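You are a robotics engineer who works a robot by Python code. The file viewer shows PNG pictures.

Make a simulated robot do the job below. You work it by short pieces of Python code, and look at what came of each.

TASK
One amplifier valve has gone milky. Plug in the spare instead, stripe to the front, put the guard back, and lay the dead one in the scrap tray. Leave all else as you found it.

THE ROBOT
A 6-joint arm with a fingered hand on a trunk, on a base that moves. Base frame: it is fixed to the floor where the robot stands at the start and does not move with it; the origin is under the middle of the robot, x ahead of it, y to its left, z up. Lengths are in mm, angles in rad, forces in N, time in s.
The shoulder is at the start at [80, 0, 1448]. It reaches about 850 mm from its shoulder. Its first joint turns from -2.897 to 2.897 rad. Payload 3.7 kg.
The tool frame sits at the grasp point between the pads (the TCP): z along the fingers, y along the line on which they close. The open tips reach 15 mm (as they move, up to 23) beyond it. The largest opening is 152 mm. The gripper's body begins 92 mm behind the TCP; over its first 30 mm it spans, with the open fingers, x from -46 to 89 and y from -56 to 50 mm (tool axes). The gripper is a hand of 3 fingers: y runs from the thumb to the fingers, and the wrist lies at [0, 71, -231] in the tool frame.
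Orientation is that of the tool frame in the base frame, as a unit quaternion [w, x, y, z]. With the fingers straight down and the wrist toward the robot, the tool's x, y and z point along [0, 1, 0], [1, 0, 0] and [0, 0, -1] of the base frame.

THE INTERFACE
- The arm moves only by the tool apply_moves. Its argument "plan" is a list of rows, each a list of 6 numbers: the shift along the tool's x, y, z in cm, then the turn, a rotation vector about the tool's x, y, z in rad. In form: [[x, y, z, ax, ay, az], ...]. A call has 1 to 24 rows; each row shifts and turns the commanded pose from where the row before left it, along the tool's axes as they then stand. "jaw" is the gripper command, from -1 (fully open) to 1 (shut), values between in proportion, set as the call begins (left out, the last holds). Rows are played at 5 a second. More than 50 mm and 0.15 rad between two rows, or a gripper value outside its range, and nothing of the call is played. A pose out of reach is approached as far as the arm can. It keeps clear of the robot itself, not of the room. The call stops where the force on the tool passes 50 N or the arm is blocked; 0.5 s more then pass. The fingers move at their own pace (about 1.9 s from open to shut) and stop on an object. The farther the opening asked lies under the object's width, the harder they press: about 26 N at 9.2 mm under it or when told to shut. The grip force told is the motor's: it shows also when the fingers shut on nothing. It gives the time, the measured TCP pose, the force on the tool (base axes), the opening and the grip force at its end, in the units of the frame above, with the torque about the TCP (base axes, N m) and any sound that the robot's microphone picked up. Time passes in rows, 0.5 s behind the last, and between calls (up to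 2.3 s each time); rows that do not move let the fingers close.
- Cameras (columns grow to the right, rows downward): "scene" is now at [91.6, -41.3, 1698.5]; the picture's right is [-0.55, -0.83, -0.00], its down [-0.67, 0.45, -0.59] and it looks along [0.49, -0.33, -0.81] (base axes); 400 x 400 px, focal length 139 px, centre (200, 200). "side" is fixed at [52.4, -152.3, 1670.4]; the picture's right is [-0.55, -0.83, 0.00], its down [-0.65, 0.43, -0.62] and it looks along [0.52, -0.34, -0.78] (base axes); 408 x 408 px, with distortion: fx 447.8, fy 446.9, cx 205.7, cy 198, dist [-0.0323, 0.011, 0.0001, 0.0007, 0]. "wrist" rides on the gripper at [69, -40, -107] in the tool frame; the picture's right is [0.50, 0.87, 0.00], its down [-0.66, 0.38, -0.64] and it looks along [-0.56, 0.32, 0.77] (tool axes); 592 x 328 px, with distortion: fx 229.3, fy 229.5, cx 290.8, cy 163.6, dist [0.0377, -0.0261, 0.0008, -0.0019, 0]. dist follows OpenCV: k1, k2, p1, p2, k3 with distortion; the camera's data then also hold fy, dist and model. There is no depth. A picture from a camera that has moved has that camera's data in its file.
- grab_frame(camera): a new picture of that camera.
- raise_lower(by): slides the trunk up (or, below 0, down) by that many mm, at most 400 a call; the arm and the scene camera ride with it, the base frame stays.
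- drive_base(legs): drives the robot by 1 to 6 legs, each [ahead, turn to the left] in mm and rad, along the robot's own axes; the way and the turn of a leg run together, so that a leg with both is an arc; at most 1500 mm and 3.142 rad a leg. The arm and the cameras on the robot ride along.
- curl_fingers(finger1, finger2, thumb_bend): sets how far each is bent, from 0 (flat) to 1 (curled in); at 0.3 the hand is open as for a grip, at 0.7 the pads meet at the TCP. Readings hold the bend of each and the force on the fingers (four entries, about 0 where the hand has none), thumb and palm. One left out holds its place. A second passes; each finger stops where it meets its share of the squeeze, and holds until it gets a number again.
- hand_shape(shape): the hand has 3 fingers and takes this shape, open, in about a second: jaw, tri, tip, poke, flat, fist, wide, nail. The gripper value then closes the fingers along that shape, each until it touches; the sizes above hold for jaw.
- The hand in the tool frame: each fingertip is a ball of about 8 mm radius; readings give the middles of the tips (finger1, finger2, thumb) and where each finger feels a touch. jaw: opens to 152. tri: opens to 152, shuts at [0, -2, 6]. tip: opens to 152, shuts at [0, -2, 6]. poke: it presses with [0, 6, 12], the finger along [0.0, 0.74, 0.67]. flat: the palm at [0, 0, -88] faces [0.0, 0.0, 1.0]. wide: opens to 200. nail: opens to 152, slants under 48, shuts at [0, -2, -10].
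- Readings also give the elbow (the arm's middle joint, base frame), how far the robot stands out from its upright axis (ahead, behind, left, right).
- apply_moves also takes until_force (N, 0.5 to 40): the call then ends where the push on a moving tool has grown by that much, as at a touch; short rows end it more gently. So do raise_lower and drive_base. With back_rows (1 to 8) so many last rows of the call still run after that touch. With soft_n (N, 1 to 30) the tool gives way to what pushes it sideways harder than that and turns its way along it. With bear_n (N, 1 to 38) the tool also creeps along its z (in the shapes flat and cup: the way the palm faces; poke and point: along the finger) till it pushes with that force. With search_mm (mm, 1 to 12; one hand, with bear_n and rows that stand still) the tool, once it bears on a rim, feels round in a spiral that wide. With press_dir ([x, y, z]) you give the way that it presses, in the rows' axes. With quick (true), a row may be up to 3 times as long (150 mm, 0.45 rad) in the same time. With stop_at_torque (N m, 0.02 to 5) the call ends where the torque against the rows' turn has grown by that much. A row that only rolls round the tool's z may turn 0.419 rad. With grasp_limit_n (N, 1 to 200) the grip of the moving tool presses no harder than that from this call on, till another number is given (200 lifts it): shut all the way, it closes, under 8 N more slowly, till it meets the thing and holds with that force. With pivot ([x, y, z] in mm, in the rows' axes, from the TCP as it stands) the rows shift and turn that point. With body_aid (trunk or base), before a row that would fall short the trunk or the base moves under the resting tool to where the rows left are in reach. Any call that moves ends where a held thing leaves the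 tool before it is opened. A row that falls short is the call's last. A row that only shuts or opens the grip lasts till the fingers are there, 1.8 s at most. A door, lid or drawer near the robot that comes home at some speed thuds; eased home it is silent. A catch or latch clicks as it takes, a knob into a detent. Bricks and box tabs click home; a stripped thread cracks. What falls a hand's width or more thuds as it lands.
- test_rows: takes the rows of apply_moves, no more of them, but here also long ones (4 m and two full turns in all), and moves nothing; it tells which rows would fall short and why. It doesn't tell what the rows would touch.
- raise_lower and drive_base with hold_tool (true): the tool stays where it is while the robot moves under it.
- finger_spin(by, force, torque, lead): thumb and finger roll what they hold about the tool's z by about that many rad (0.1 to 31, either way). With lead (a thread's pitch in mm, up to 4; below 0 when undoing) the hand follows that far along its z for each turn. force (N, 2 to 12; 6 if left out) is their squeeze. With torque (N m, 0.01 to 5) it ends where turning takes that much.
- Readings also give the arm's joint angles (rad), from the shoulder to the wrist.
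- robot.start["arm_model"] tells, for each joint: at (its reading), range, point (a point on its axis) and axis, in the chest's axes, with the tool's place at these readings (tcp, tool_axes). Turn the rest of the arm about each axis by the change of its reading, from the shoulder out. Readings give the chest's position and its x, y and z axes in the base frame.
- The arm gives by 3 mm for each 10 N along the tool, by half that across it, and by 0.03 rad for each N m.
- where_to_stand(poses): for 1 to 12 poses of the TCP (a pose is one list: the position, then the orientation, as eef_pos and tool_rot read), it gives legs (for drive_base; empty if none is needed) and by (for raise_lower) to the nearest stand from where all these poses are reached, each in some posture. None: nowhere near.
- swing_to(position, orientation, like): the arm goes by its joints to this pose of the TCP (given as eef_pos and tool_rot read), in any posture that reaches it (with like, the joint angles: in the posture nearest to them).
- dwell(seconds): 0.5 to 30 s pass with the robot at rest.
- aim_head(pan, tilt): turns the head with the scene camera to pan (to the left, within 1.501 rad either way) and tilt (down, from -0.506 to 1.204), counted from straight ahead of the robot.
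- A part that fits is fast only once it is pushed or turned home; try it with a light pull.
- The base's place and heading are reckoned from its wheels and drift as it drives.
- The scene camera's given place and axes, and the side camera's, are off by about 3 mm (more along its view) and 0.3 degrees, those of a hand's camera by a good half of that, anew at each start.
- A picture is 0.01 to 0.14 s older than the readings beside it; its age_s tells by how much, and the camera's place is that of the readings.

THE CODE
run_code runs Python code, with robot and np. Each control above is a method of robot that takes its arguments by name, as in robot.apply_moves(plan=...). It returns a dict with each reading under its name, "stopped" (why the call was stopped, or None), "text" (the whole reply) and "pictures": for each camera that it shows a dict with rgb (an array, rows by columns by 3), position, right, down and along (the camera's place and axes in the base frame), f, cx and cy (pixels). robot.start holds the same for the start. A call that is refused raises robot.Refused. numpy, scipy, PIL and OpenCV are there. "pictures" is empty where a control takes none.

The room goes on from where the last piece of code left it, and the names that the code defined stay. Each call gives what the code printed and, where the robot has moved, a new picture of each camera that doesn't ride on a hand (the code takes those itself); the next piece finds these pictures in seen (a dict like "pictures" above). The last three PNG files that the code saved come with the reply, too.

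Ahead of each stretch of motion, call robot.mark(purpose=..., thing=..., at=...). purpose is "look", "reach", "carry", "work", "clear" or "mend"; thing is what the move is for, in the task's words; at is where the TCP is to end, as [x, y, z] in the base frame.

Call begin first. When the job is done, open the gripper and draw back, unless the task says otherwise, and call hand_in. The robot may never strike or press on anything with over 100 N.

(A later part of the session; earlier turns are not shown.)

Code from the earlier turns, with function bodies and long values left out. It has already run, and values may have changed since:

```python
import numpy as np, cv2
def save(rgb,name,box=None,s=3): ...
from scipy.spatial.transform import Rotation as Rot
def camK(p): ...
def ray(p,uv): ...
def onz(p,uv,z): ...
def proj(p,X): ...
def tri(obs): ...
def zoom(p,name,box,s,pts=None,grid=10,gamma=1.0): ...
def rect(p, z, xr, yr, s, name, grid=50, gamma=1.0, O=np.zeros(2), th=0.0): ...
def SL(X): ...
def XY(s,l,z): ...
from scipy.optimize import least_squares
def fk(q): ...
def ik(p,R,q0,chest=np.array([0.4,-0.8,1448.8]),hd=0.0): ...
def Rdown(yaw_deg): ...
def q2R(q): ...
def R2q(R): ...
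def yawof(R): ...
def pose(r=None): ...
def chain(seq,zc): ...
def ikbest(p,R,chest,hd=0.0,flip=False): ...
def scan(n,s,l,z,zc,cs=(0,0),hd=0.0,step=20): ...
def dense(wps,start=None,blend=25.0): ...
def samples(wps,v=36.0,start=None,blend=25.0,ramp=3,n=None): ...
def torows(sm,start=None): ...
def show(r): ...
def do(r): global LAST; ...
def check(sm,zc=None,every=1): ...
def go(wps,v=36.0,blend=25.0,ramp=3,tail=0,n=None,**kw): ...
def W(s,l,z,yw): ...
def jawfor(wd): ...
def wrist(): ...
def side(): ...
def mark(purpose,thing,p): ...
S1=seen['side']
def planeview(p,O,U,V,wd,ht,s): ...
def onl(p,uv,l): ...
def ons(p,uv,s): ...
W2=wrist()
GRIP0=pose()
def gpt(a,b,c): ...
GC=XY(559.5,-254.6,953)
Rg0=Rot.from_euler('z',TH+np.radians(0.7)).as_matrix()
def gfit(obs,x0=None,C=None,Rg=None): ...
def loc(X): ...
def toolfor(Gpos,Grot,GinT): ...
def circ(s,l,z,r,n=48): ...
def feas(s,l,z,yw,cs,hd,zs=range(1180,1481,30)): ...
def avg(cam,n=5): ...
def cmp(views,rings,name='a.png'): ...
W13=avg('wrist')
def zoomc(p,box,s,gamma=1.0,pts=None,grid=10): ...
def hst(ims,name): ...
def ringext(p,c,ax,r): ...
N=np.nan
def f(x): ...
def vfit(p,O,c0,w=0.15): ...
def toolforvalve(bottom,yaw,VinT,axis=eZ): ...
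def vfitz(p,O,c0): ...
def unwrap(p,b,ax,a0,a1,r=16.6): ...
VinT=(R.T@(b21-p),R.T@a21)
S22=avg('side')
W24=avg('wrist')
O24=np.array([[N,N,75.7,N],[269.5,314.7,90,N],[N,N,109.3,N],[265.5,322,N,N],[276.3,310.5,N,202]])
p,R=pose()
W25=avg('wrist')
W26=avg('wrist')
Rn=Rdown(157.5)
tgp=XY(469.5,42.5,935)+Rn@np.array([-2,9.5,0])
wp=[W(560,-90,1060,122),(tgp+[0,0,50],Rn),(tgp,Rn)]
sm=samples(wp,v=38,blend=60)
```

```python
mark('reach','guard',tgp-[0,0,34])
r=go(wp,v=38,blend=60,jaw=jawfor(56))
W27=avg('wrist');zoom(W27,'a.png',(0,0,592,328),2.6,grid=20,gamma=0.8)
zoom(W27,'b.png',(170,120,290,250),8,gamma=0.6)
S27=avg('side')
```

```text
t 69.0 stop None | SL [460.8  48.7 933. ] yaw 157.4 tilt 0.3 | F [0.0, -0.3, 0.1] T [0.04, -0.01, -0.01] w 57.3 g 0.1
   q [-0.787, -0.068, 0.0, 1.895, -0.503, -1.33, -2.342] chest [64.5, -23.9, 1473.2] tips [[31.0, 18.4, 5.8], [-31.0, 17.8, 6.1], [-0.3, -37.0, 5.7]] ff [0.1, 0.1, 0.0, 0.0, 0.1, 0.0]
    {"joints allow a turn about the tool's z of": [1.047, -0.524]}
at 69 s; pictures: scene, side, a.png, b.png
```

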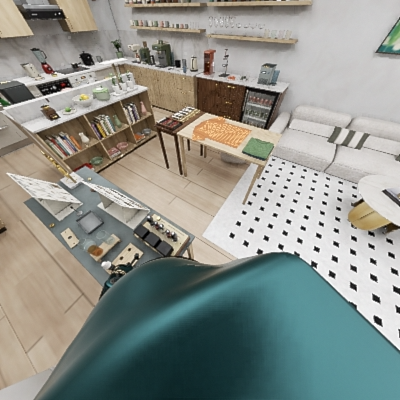

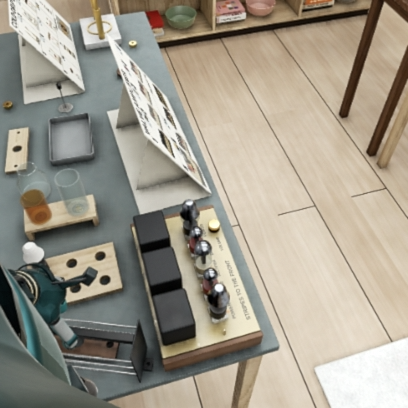

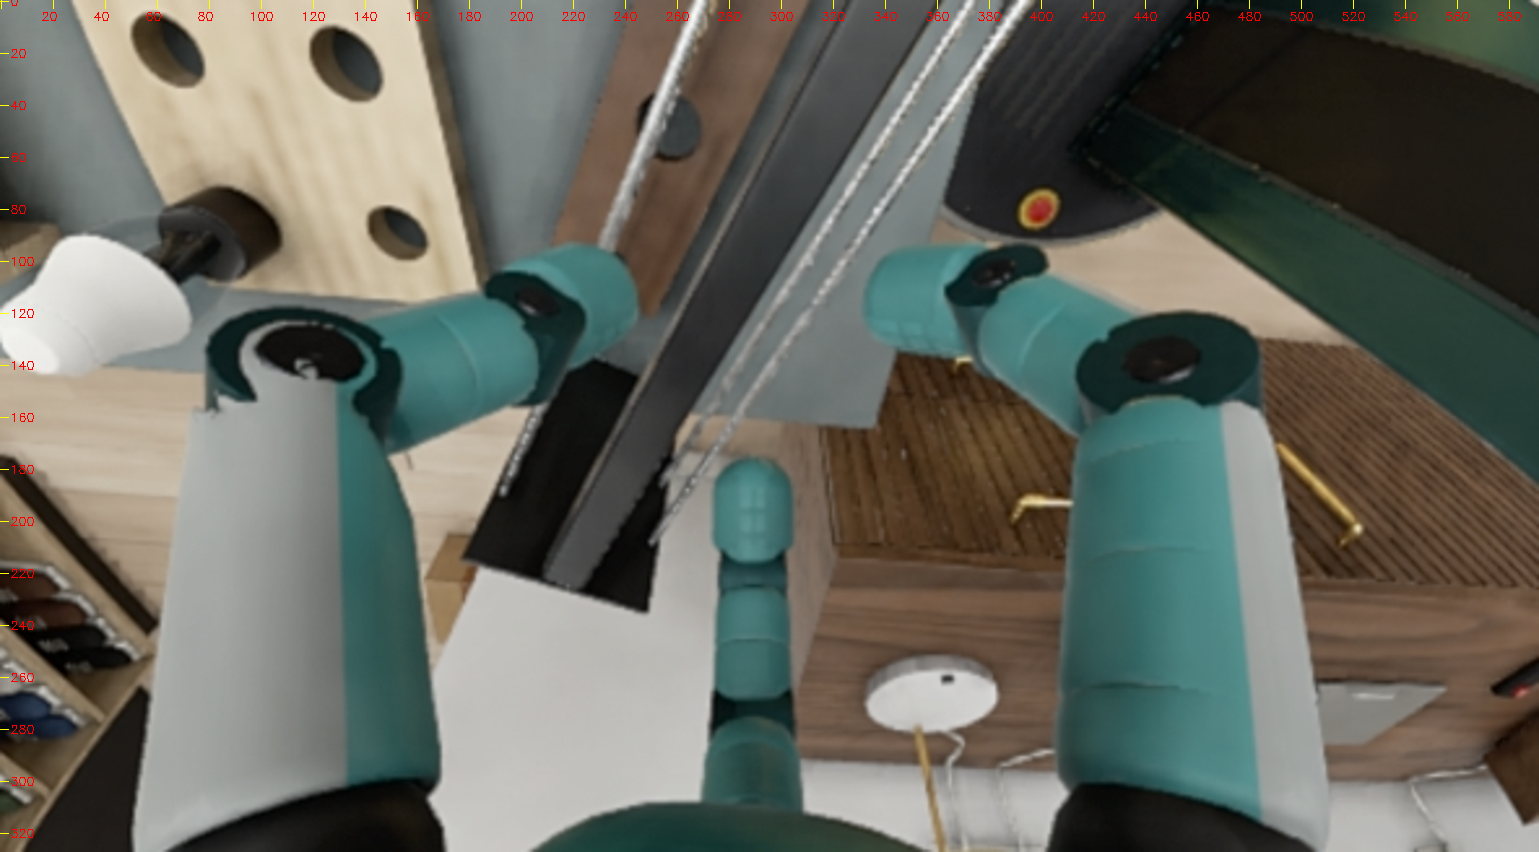

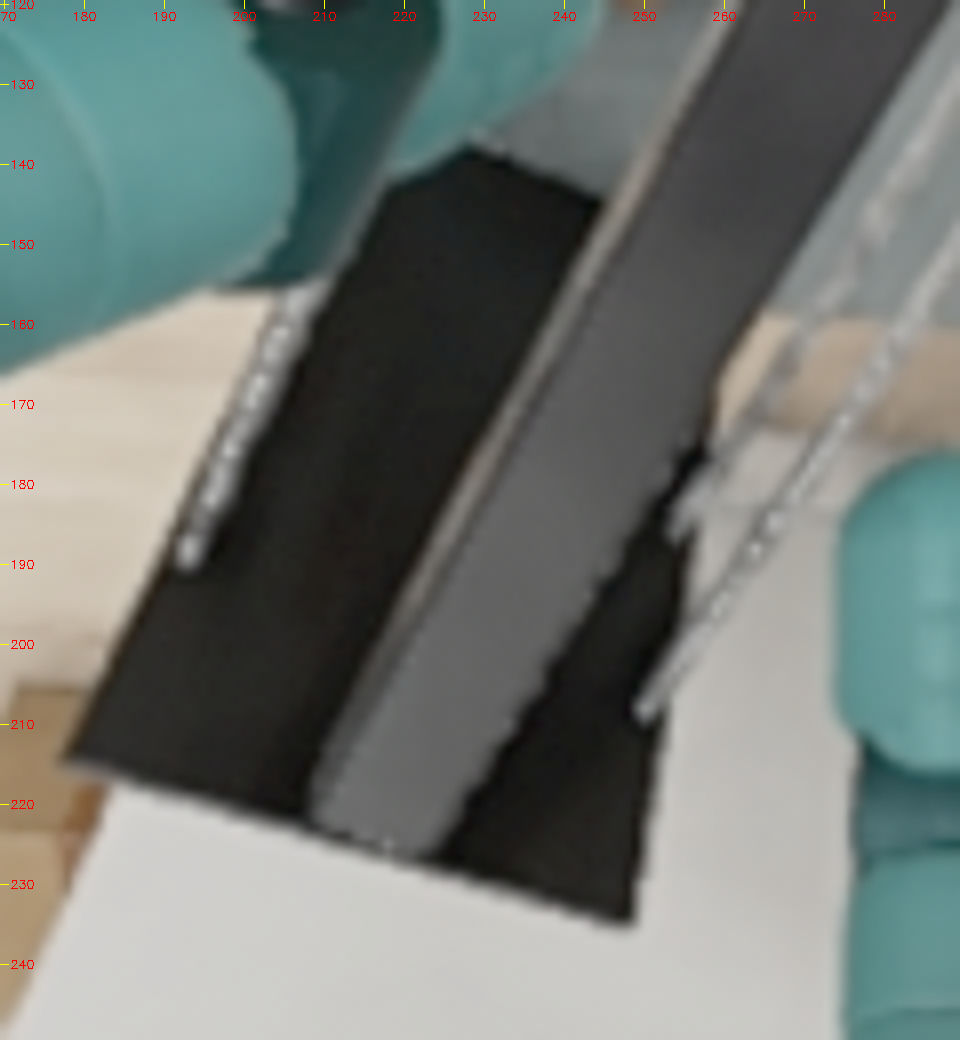

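```python
p,R=pose()
for z in (903,906,909):
    T=lambda uv:(R.T@(onz(W27,uv,z)-p)).round(1)
    a,b=T((177.3,214.7)),T((248.7,235.5))
    print(z,'plate',a,b,np.linalg.norm(a-b).round(1),'bar R',T((209.5,222.5)),T((262.5,120)),T((327,0)),'bar L',T((224,227)),T((288.5,120)),T((357,0)))
pG,RG_=GRIP0
print('first grip: plate',(RG_.T@(onz(W2,(245,264),959.5)-pG)).round(1),(RG_.T@(onz(W2,(202,253),959.5)-pG)).round(1),(RG_.T@(onz(W2,(217,257),959.5)-pG)).round(1),(RG_.T@(onz(W2,(367,0),959.5)-pG)).round(1),(RG_.T@(onz(W2,(408,0),959.5)-pG)).round(1))
print('plate bottom',SL(onz(W27,(235,140.5),765)))
zoom(S27,'a.png',(120,190,270,390),6,gamma=0.7)
```

```text
903 plate [-138.7  -43.9   29.9] [-137.5   28.3   29.5] 72.2 bar R [-135.7  -14.    29.7] [ -7.3 -17.6  30.1] [ 67.7 -18.3  30.3] bar L [-135.9    0.9   29.7] [ 1.5 -2.5 30. ] [74.9 -5.6 30.2]
906 plate [-134.1  -43.8   26.9] [-133.    26.8   26.5] 70.6 bar R [-131.3  -14.5   26.7] [ -5.6 -18.1  27.1] [ 67.7 -18.8  27.3] bar L [-131.4   -0.    26.7] [ 2.9 -3.3 27. ] [74.8 -6.4 27.2]
909 plate [-129.6  -43.7   23.9] [-128.5   25.3   23.5] 69.0 bar R [-126.8  -15.1   23.8] [ -4.  -18.6  24.1] [ 67.7 -19.2  24.3] bar L [-126.9   -0.9   23.7] [ 4.4 -4.1 24. ] [74.7 -7.1 24.2]
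first grip: plate [-136.7   29.8   -1.4] [-136.8  -10.8   -1.4] [-137.1    2.8   -1.4] [ 74.5 -10.3  -1.9] [82.2  2.9 -1.9]
plate bottom [527.263 165.021 765.   ]
at 69 s; pictures: a.png
```

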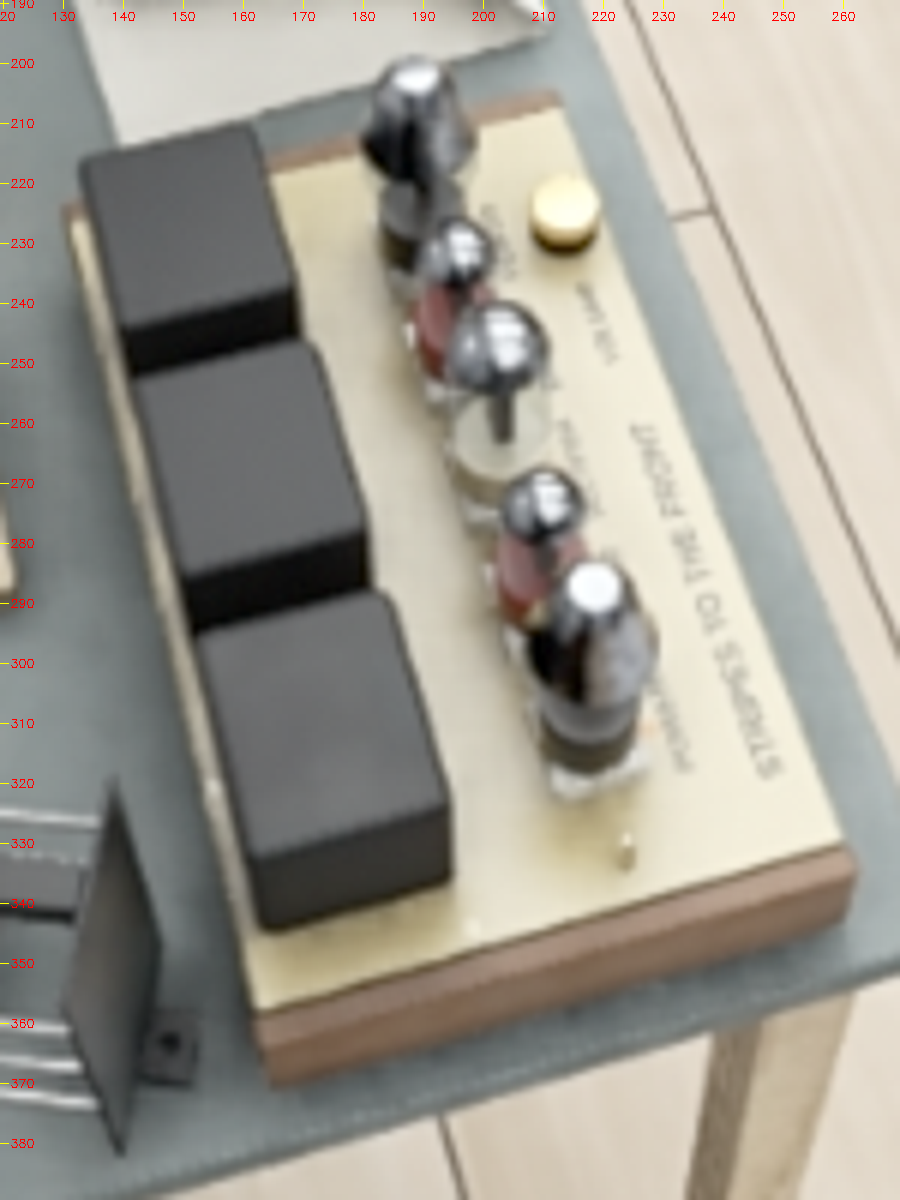

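```python
p,R=pose()
Rn=R@Rot.from_rotvec([0,0,-0.026]).as_matrix()
tgp=p+R@np.array([1.5,-1.6,0]);tgp[2]=903.5
mark('reach','guard',tgp)
r=go([(tgp,Rn)],v=14,ramp=2,jaw=jawfor(46))
r=do(robot.apply_moves(plan=[[0.]*6]*3,jaw=1.0,grasp_limit_n=200))
W28=avg('wrist');zoom(W28,'a.png',(0,0,592,328),2.6,grid=20,gamma=0.8)
```

```text
t 70.3 stop None | SL [462.3  46.5 904.7] yaw 158.8 tilt 0.4 | F [0.8, -0.9, -0.7] T [-0.01, -0.03, 0.0] w 45.9 g 0.0
   q [-0.775, -0.077, 0.0, 1.796, -0.501, -1.218, -2.321] chest [64.6, -23.9, 1473.2] tips [[25.8, 14.7, 6.5], [-25.7, 15.2, 6.5], [0.0, -30.5, 6.4]] ff [0.0, 0.0, 0.0, 0.0, 0.0, 0.1]
    {"joints allow a turn about the tool's z of": [1.222, -0.524]}
t 72.6 stop None | SL [461.9  45.7 904.4] yaw 158.7 tilt 0.4 | F [-1.0, -0.3, 0.3] T [0.0, 0.0, 0.0] w 19.4 g 25.4
   q [-0.775, -0.077, 0.0, 1.796, -0.503, -1.218, -2.321] chest [64.4, -24.0, 1473.1] tips [[5.9, 2.7, 5.2], [-6.2, 3.9, 1.6], [-1.0, -24.5, 5.8]] ff [14.9, 0.0, 0.0, 0.0, 14.5, 0.1]
    {'mean force': [-0.26, 0.04, 0.15], 'touch': [[4.0, -0.2, 5.3], None, [0.2, -18.8, 6.2]], "joints allow a turn about the tool's z of": [1.222, -0.524]}
at 73 s; pictures: scene, side, a.png
```

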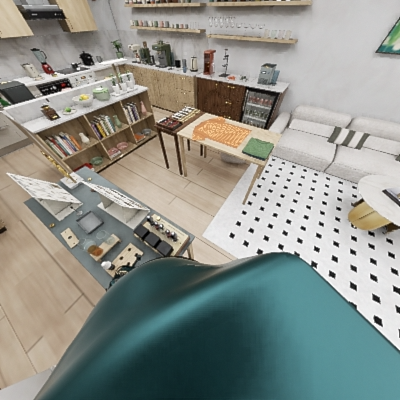

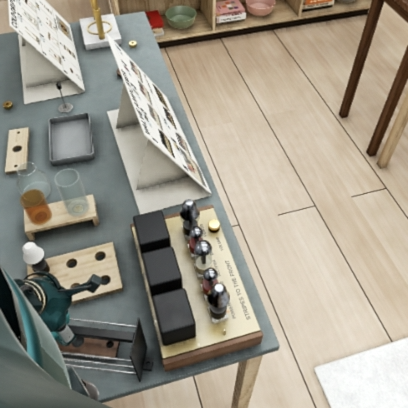

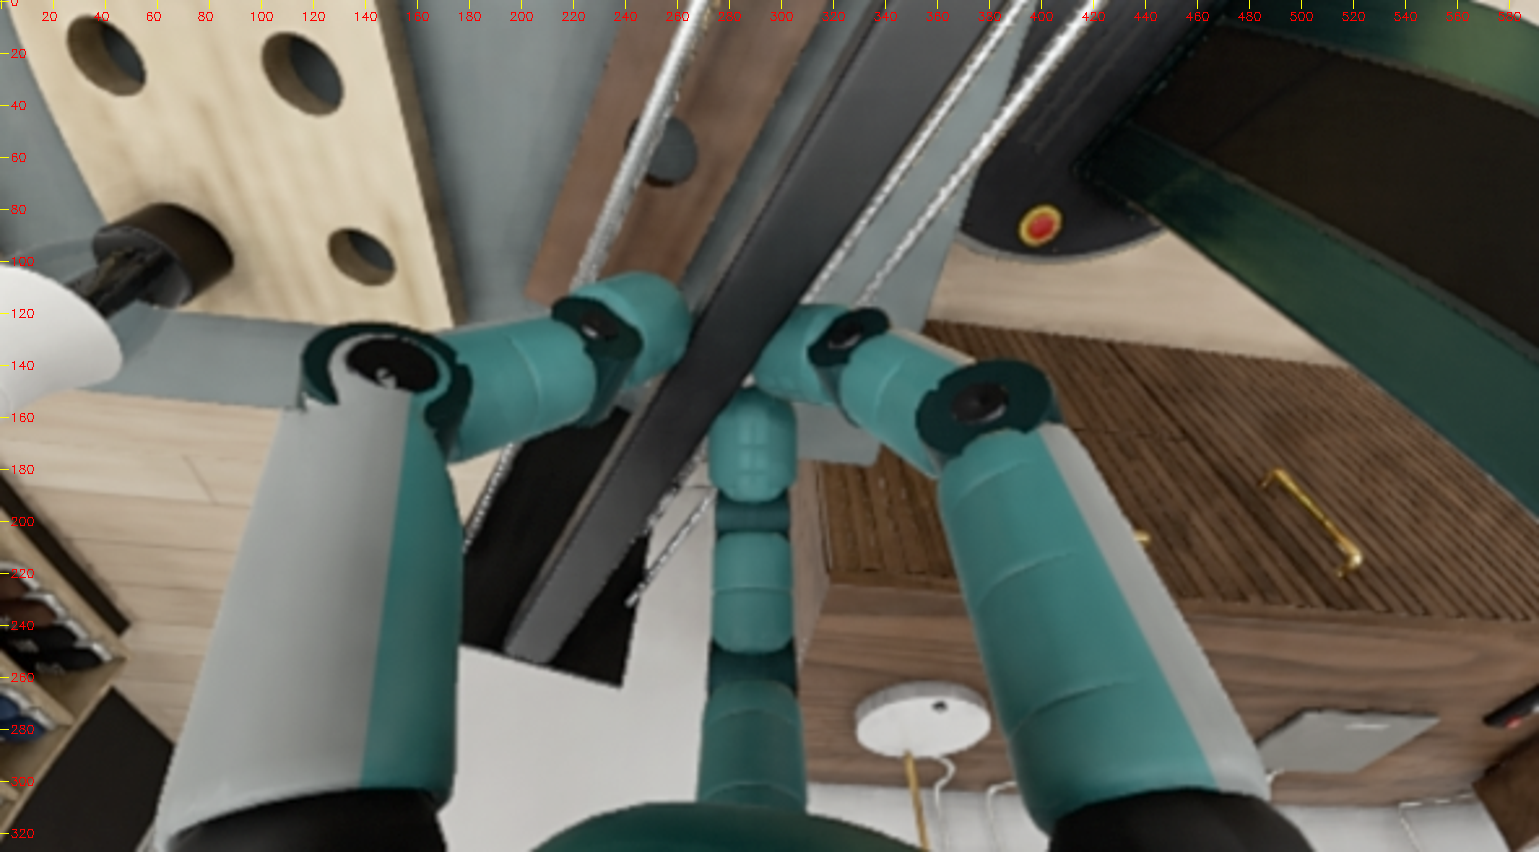

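```python
p,R=pose()
print('pins (side cam)',SL(onz(S27,(223.6,333.3),817)),SL(onz(S22,(185.3,219),817)))
Rn=Rdown(91);tgp=XY(563,-247.5,1098)+Rn@np.array([-1.5,9.5,0]);print(SL(tgp))
wp=[(p+[0,0,150],R),W(510,-85,1100,132),(tgp,Rn)]
sm=samples(wp,v=32,blend=30);print(len(sm));check(sm,every=2)
for a,b in sm[2::2]:
    Xc=a+np.array([[x_,y_-9.5,141] for x_ in(-137,137) for y_ in(-35,35)]+[[155,-9.5,141]])@b.T
    print([tuple(int(v) for v in SL(k)) for k in Xc])
```

```text
pins (side cam) [ 413.156 -255.82   817.   ] [ 703.4  -251.79  817.  ]
[ 564.334 -237.975 1098.   ]
18
0 [462.  46. 915.] 159 [-0.77 -0.07  0.    1.83 -0.49 -1.26 -2.34] 0.0 elb [ 152.  -29. 1130.]
2 [462.  46. 968.] 159 [-0.77 -0.05  0.    2.01 -0.47 -1.44 -2.44] 0.0 elb [ 160.  -26. 1131.]
4 [ 462.   46. 1032.] 159 [-0.77  0.02  0.    2.19 -0.47 -1.66 -2.55] 0.0 elb [ 183.  -16. 1133.]
6 [ 476.    9. 1067.] 151 [-0.65  0.11  0.    2.25 -0.49 -1.79 -2.61] 0.0 elb [ 211.  -13. 1137.]
8 [ 497.  -48. 1087.] 139 [-0.48  0.2   0.    2.22 -0.51 -1.85 -2.62] 0.0 elb [ 244.  -22. 1145.]
10 [ 516. -101. 1100.] 128 [-0.34  0.29  0.    2.13 -0.55 -1.88 -2.58] 0.0 elb [ 274.  -38. 1156.]
12 [ 532. -147. 1099.] 115 [-0.24  0.36  0.    2.01 -0.6  -1.88 -2.48] 0.0 elb [ 296.  -54. 1167.]
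14 [ 548. -192. 1099.] 103 [-0.15  0.45  0.    1.85 -0.65 -1.87 -2.36] 0.0 elb [ 319.  -74. 1181.]
16 [ 562. -230. 1098.] 93 [-0.08  0.54  0.    1.69 -0.68 -1.86 -2.25] 0.0 elb [ 339.  -93. 1198.]
17 [ 564. -238. 1098.] 91 [-0.07  0.55  0.    1.65 -0.69 -1.86 -2.22] 0.0 elb [ 343.  -97. 1201.]
[(553, 156, 826), (488, 181, 826), (453, -98, 828), (388, -73, 827), (414, -102, 828)]
[(553, 156, 890), (488, 181, 890), (453, -98, 891), (388, -73, 891), (414, -102, 891)]
[(581, 106, 926), (519, 140, 925), (448, -133, 926), (387, -99, 926), (409, -132, 926)]
[(619, 26, 946), (566, 71, 946), (441, -181, 946), (388, -136, 946), (403, -172, 946)]
[(651, -52, 958), (608, 2, 958), (434, -220, 958), (391, -164, 958), (398, -203, 958)]
[(674, -128, 958), (644, -65, 958), (427, -245, 958), (397, -182, 958), (396, -221, 958)]
[(691, -204, 957), (675, -136, 957), (424, -267, 957), (408, -198, 957), (399, -237, 957)]
[(700, -267, 957), (697, -197, 957), (427, -282, 957), (423, -212, 957), (407, -248, 957)]
at 73 s; pictures: none, as the robot has not moved
```

```python
mark('carry','guard',XY(563,-238,958))
r=go(wp,v=32,blend=30)
W29=avg('wrist');zoom(W29,'a.png',(0,0,592,328),2.6,grid=20,gamma=0.8)
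S29=avg('side');zoom(S29,'b.png',(150,150,300,370),5.5,gamma=0.7)
```

```text
t 77.4 stop None | SL [ 566.9 -235.8 1099.2] yaw 91.4 tilt 0.3 | F [1.0, -0.1, -4.9] T [0.04, 0.01, 0.03] w 19.4 g 26.2
   q [-0.07, 0.553, 0.0, 1.653, -0.684, -1.859, -2.22] chest [65.1, -24.5, 1473.1] tips [[5.1, 3.5, 4.9], [-6.3, 2.8, 2.2], [-0.4, -23.3, 4.5]] ff [26.0, 0.1, 0.0, 0.1, 27.7, 0.0]
    {'touch': [[3.0, -0.7, 4.7], None, [-0.3, -18.4, 5.2]], "joints allow a turn about the tool's z of": [0.349, -0.873]}
at 77 s; pictures: scene, side, a.png, b.png
```

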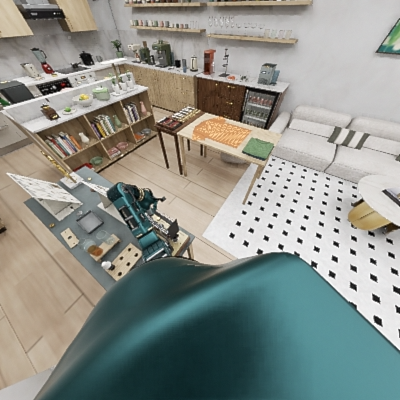

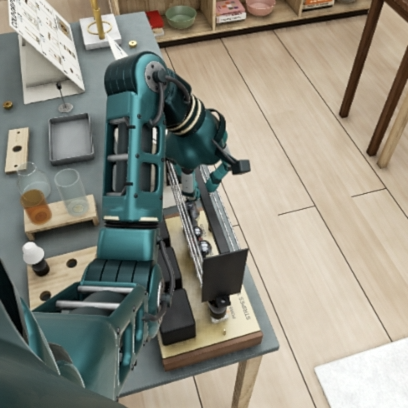

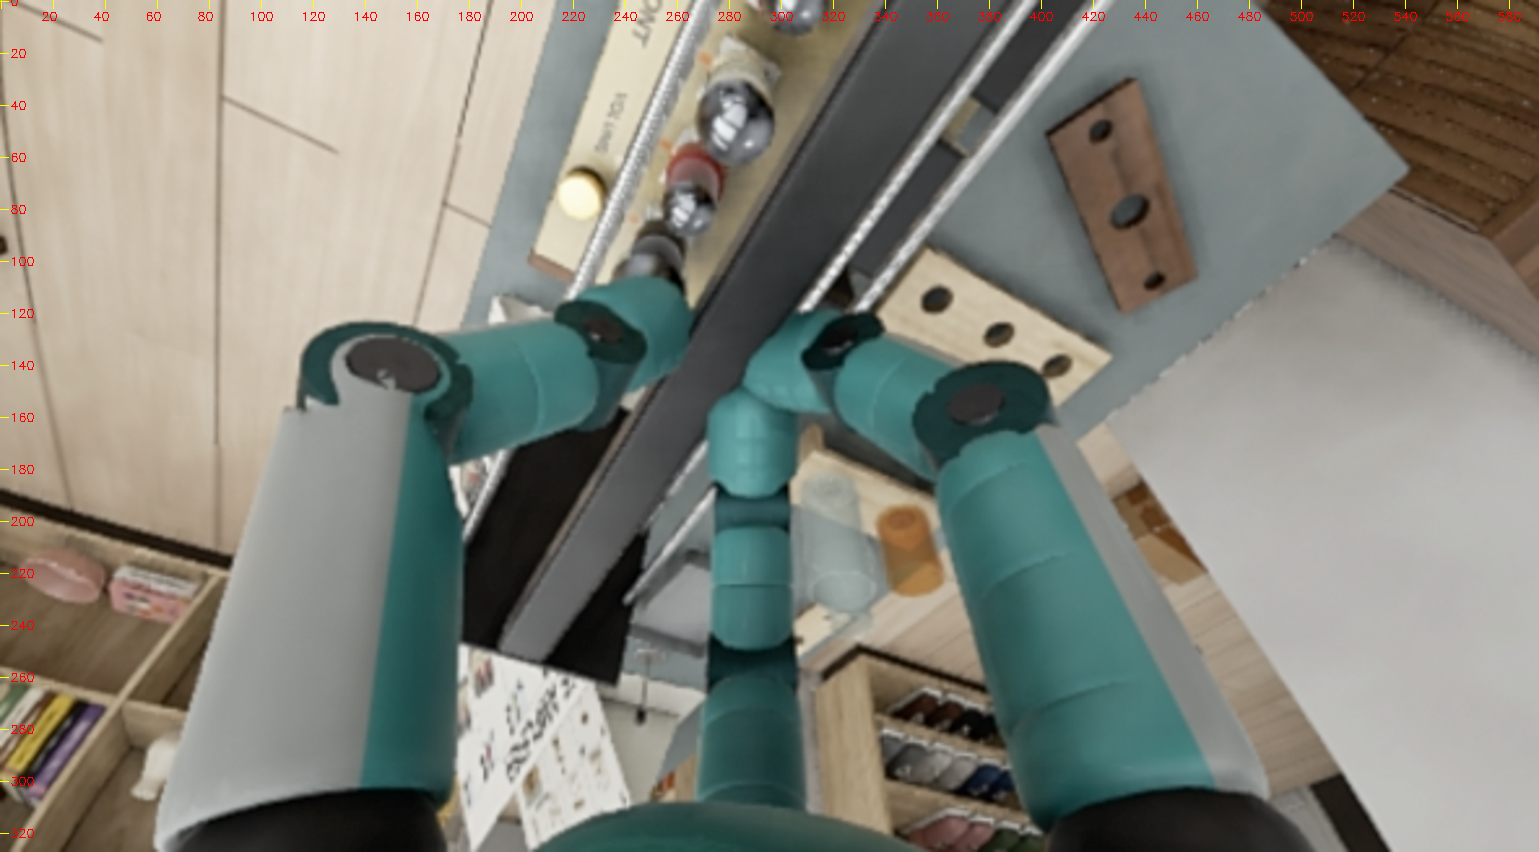

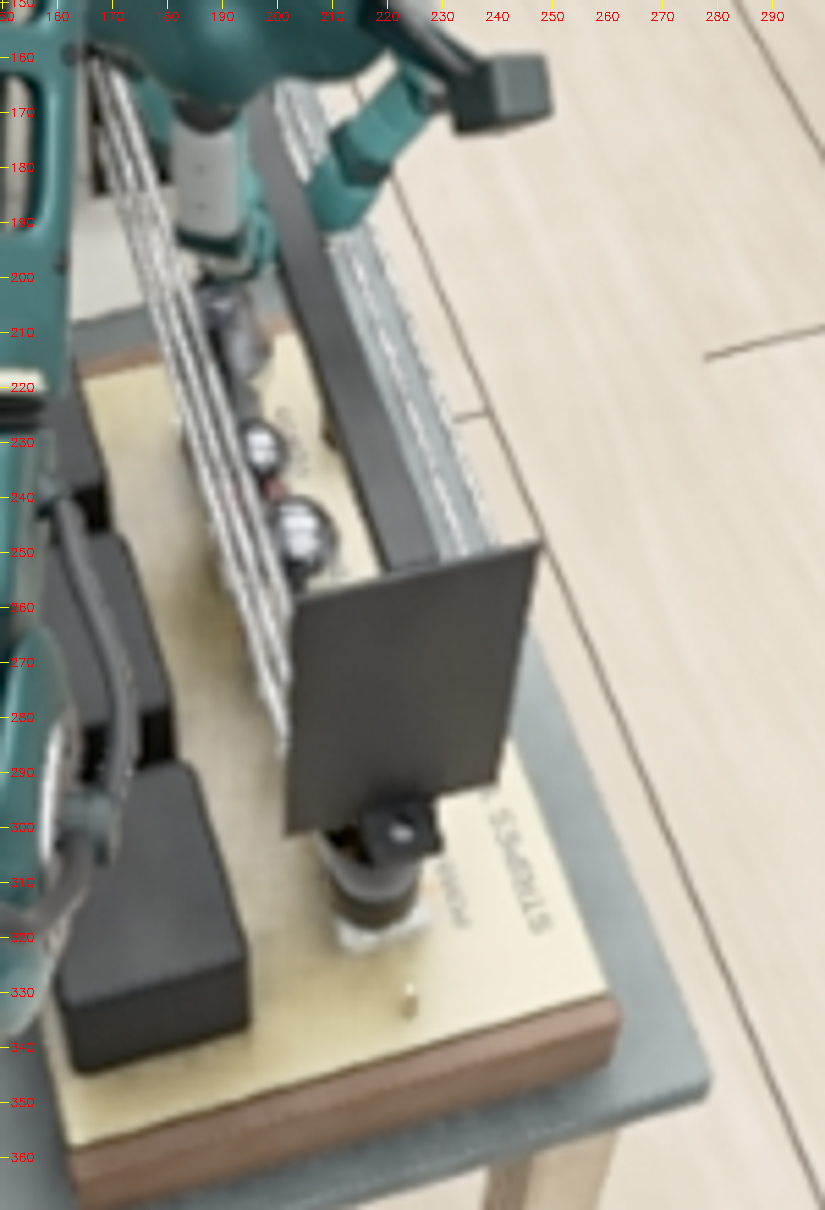

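```python
hst([zoomc(W29,(170,170,270,280),7,0.6),zoomc(W29,(200,0,300,110),7,0.8)],'a.png')
hst([zoomc(S29,(192,240,256,340),11,0.7),zoomc(S1,(192,270,256,345),11,0.7)],'b.png')
hst([zoomc(W2,(190,30,300,130),7,0.8),zoomc(W2,(440,50,520,175),7,0.8)],'c.png')
```

```text
at 77 s; pictures: b.png, t.png, c.png
```

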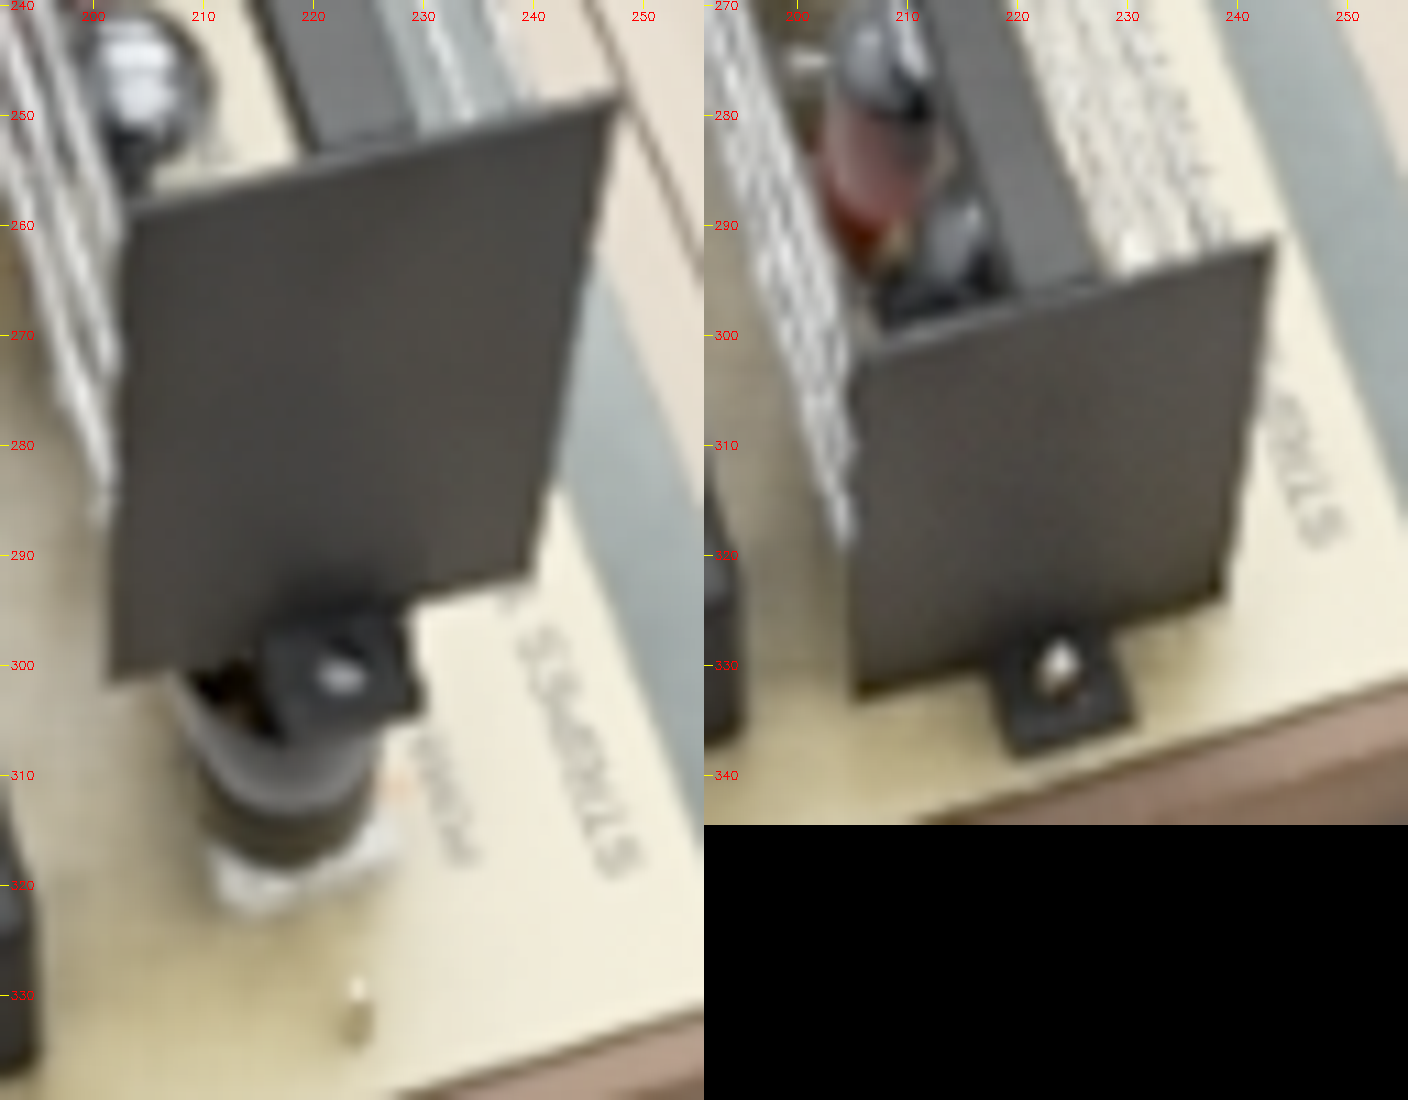

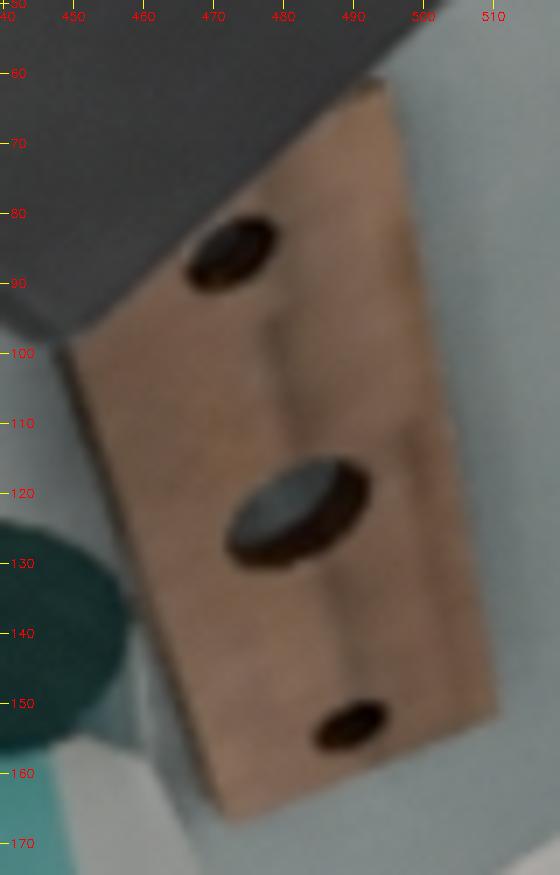

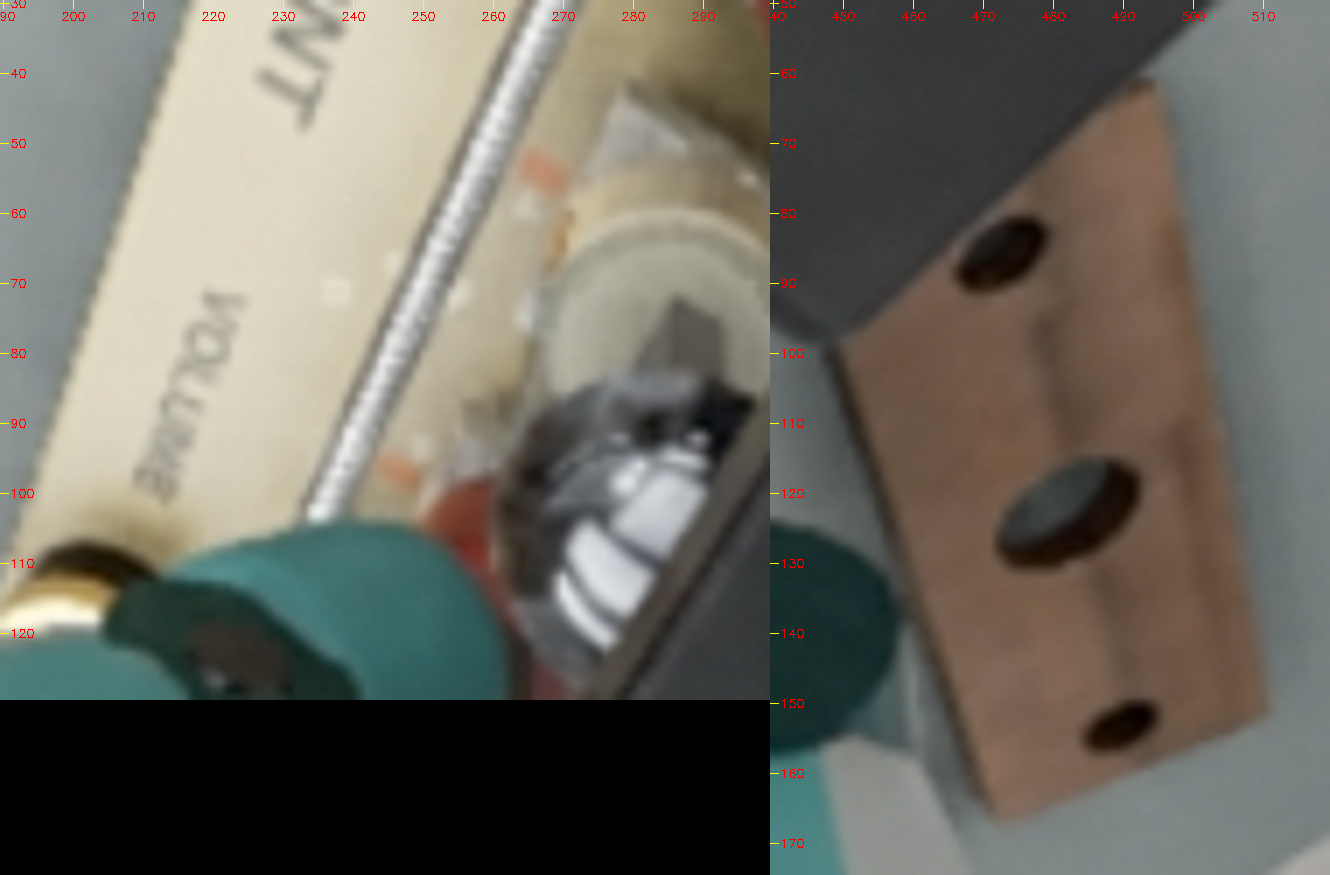

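View /workdir/runs/start0/a.png

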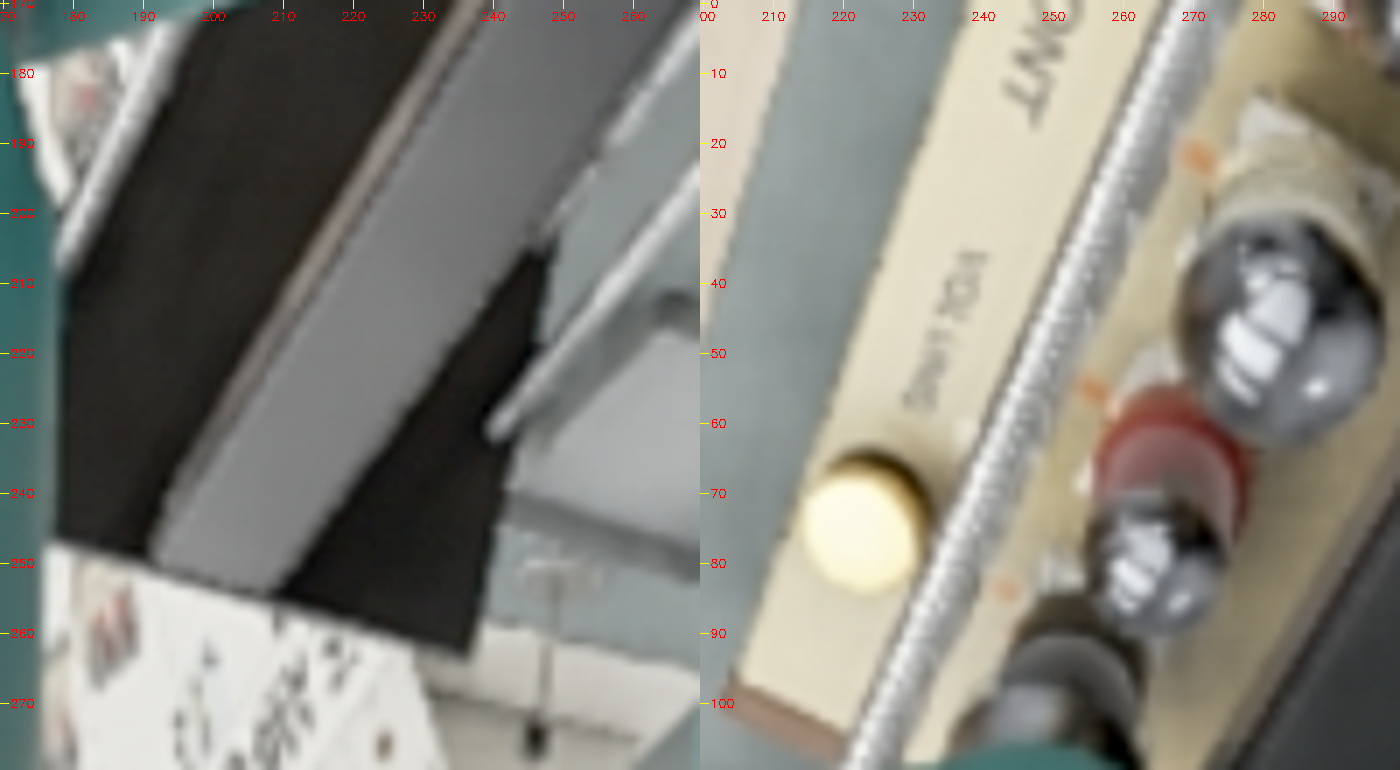

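```python
REF=[onz(W2,(267.3,54),817),onz(W2,(246.7,97),817),onz(W2,(233,47.5),817),onz(W2,(472.5,86),772),onz(W2,(489.7,153.3),772)]
def drift(p,uvs,wt=(1,1,1,.5,.5)):
    A=[];B=[];Wt=[]
    for X,uv,w_ in zip(REF,uvs,wt):
        if uv is not None: A.append(onz(p,uv,X[2]));B.append(X);Wt.append(w_)
    A=np.array(A);B=np.array(B);Wt=np.array(Wt)[:,None]
    def ap(x,P): return (P-GC)@Rot.from_euler('z',x[2]).as_matrix().T+GC+[x[0],x[1],0]
    r=least_squares(lambda x:((ap(x,A)-B)[:,:2]*Wt).ravel(),[0,0,0],x_scale=[1,1,.01])
    print('drift',SL([r.x[0],r.x[1],0]).round(1),np.degrees(r.x[2]).round(2),r.fun.round(1))
    return r.x
def corr(p,x):
    Rz=Rot.from_euler('z',x[2]).as_matrix();q=dict(p)
    q['position']=Rz@(p['position']-GC)+GC+[x[0],x[1],0]
    for k in('right','down','along'): q[k]=Rz@p[k]
    return q
DX=drift(W29,[(270.7,22),(256,55.3),(247,17.5),(422.7,49.5),(443.7,107.5)])
nTL=loc(ons(S1,(205.3,301.3),424));nTR=loc(ons(S1,(243.5,291.3),424));nBL=loc(ons(S1,(204.8,333.3),424));nBR=loc(ons(S1,(238.8,324),424))
tabR=loc(onz(S1,(231,335.3),817));tabL=loc(onz(S1,(219.5,338.5),817))
fL=loc(ons(W2,(245,264.8),696));fbR=loc(ons(W2,(200,252.7),696));fbL=loc(ons(W2,(217,257.3),696));rodL=loc(ons(W2,(247.7,233.5),694))
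x=gfit([(S29,nTL,(203,258.5)),(S29,nTR,(247.8,248.2)),(S29,nBL,(201,302)),(S29,nBR,(239.7,292)),(S29,tabR,(230.3,304.3)),(corr(W29,DX),fL,(237,263.5)),(corr(W29,DX),fbR,(191.5,250)),(corr(W29,DX),fbL,(208.5,254.3)),(corr(W29,DX),rodL,(240,231.7))])
Gr=Rg0@Rot.from_rotvec(x[3:]).as_matrix();Gc=GC+Rg0@x[:3]
print('tab offsets',[(Rg0.T@(Gc+Gr@k-GC)-k).round(1) for k in (np.array([-145,0,-136.]),np.array([145,0,-136.]))])
```

```text
drift [-3.7 -4.9  0. ] -0.84 [ 0.2  0.2 -0.5  0.3  0.3  0.1 -0.1 -0.4  0.1 -0.6]
shift [  2.4   0.7 139.2] roll,pitch,yaw deg [ 1.34 -0.12 -0.89] res [-0.  -0.2 -0.3  0.4 -0.2 -0.6  0.1  0.2  0.4 -0.1 -0.2 -0.4 -0.4 -0.3
 -0.1  0.5  0.9  0.1]
tab offsets [array([  2.7,   6.1, 138.9]), array([  2.7,   1.6, 139.5])]
at 77 s; pictures: none, as the robot has not moved
```

```python
def gtarget(x,DX,h):
    p,R=pose();Rz=Rot.from_euler('z',DX[2]).as_matrix()
    po=Rz@(p-GC)+GC+[DX[0],DX[1],0];Ro=Rz@R
    Gr=Rg0@Rot.from_rotvec(x[3:]).as_matrix();Gc=GC+Rg0@x[:3]
    C=Rg0@Gr.T
    pn=GC+[0,0,h]+C@(po-Gc);Rn=C@Ro
    return Rz.T@(pn-GC-[DX[0],DX[1],0])+GC,Rz.T@Rn
a=gtarget(x,DX,120);b=gtarget(x,DX,22);print(SL(a[0]),SL(b[0]),yawof(b[1]))
mark('carry','guard',b[0]-[0,0,22])
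r=go([a,b],v=16,ramp=2,blend=10)
W30=avg('wrist');S30=avg('side')
hst([zoomc(W30,(170,170,270,280),7,0.6),zoomc(W30,(200,0,300,110),7,0.8)],'a.png')
hst([zoomc(S30,(192,270,256,345),11,0.7),zoomc(W30,(430,50,520,175),7,0.8)],'b.png')
```

```text
[ 564.402 -236.394 1079.704] [ 564.402 -236.394  981.704] 92.2771627698995
t 79.7 stop None | SL [ 563.3 -237.1  980.1] yaw 92.2 tilt 1.2 | F [-0.4, 0.3, -4.8] T [0.03, 0.0, 0.02] w 19.4 g 26.5
   q [-0.079, 0.428, 0.0, 1.395, -0.674, -1.548, -1.988] chest [65.1, -24.5, 1473.1] tips [[5.1, 3.5, 4.9], [-6.3, 2.8, 2.2], [-0.4, -23.3, 4.5]] ff [25.8, 0.1, 0.1, 0.1, 28.1, 0.0]
    {'touch': [[2.8, 0.0, 5.0], None, [0.2, -19.3, 4.6]], "joints allow a turn about the tool's z of": [0.873, -0.873]}
at 80 s; pictures: scene, side, a.png, t.png, b.png
```

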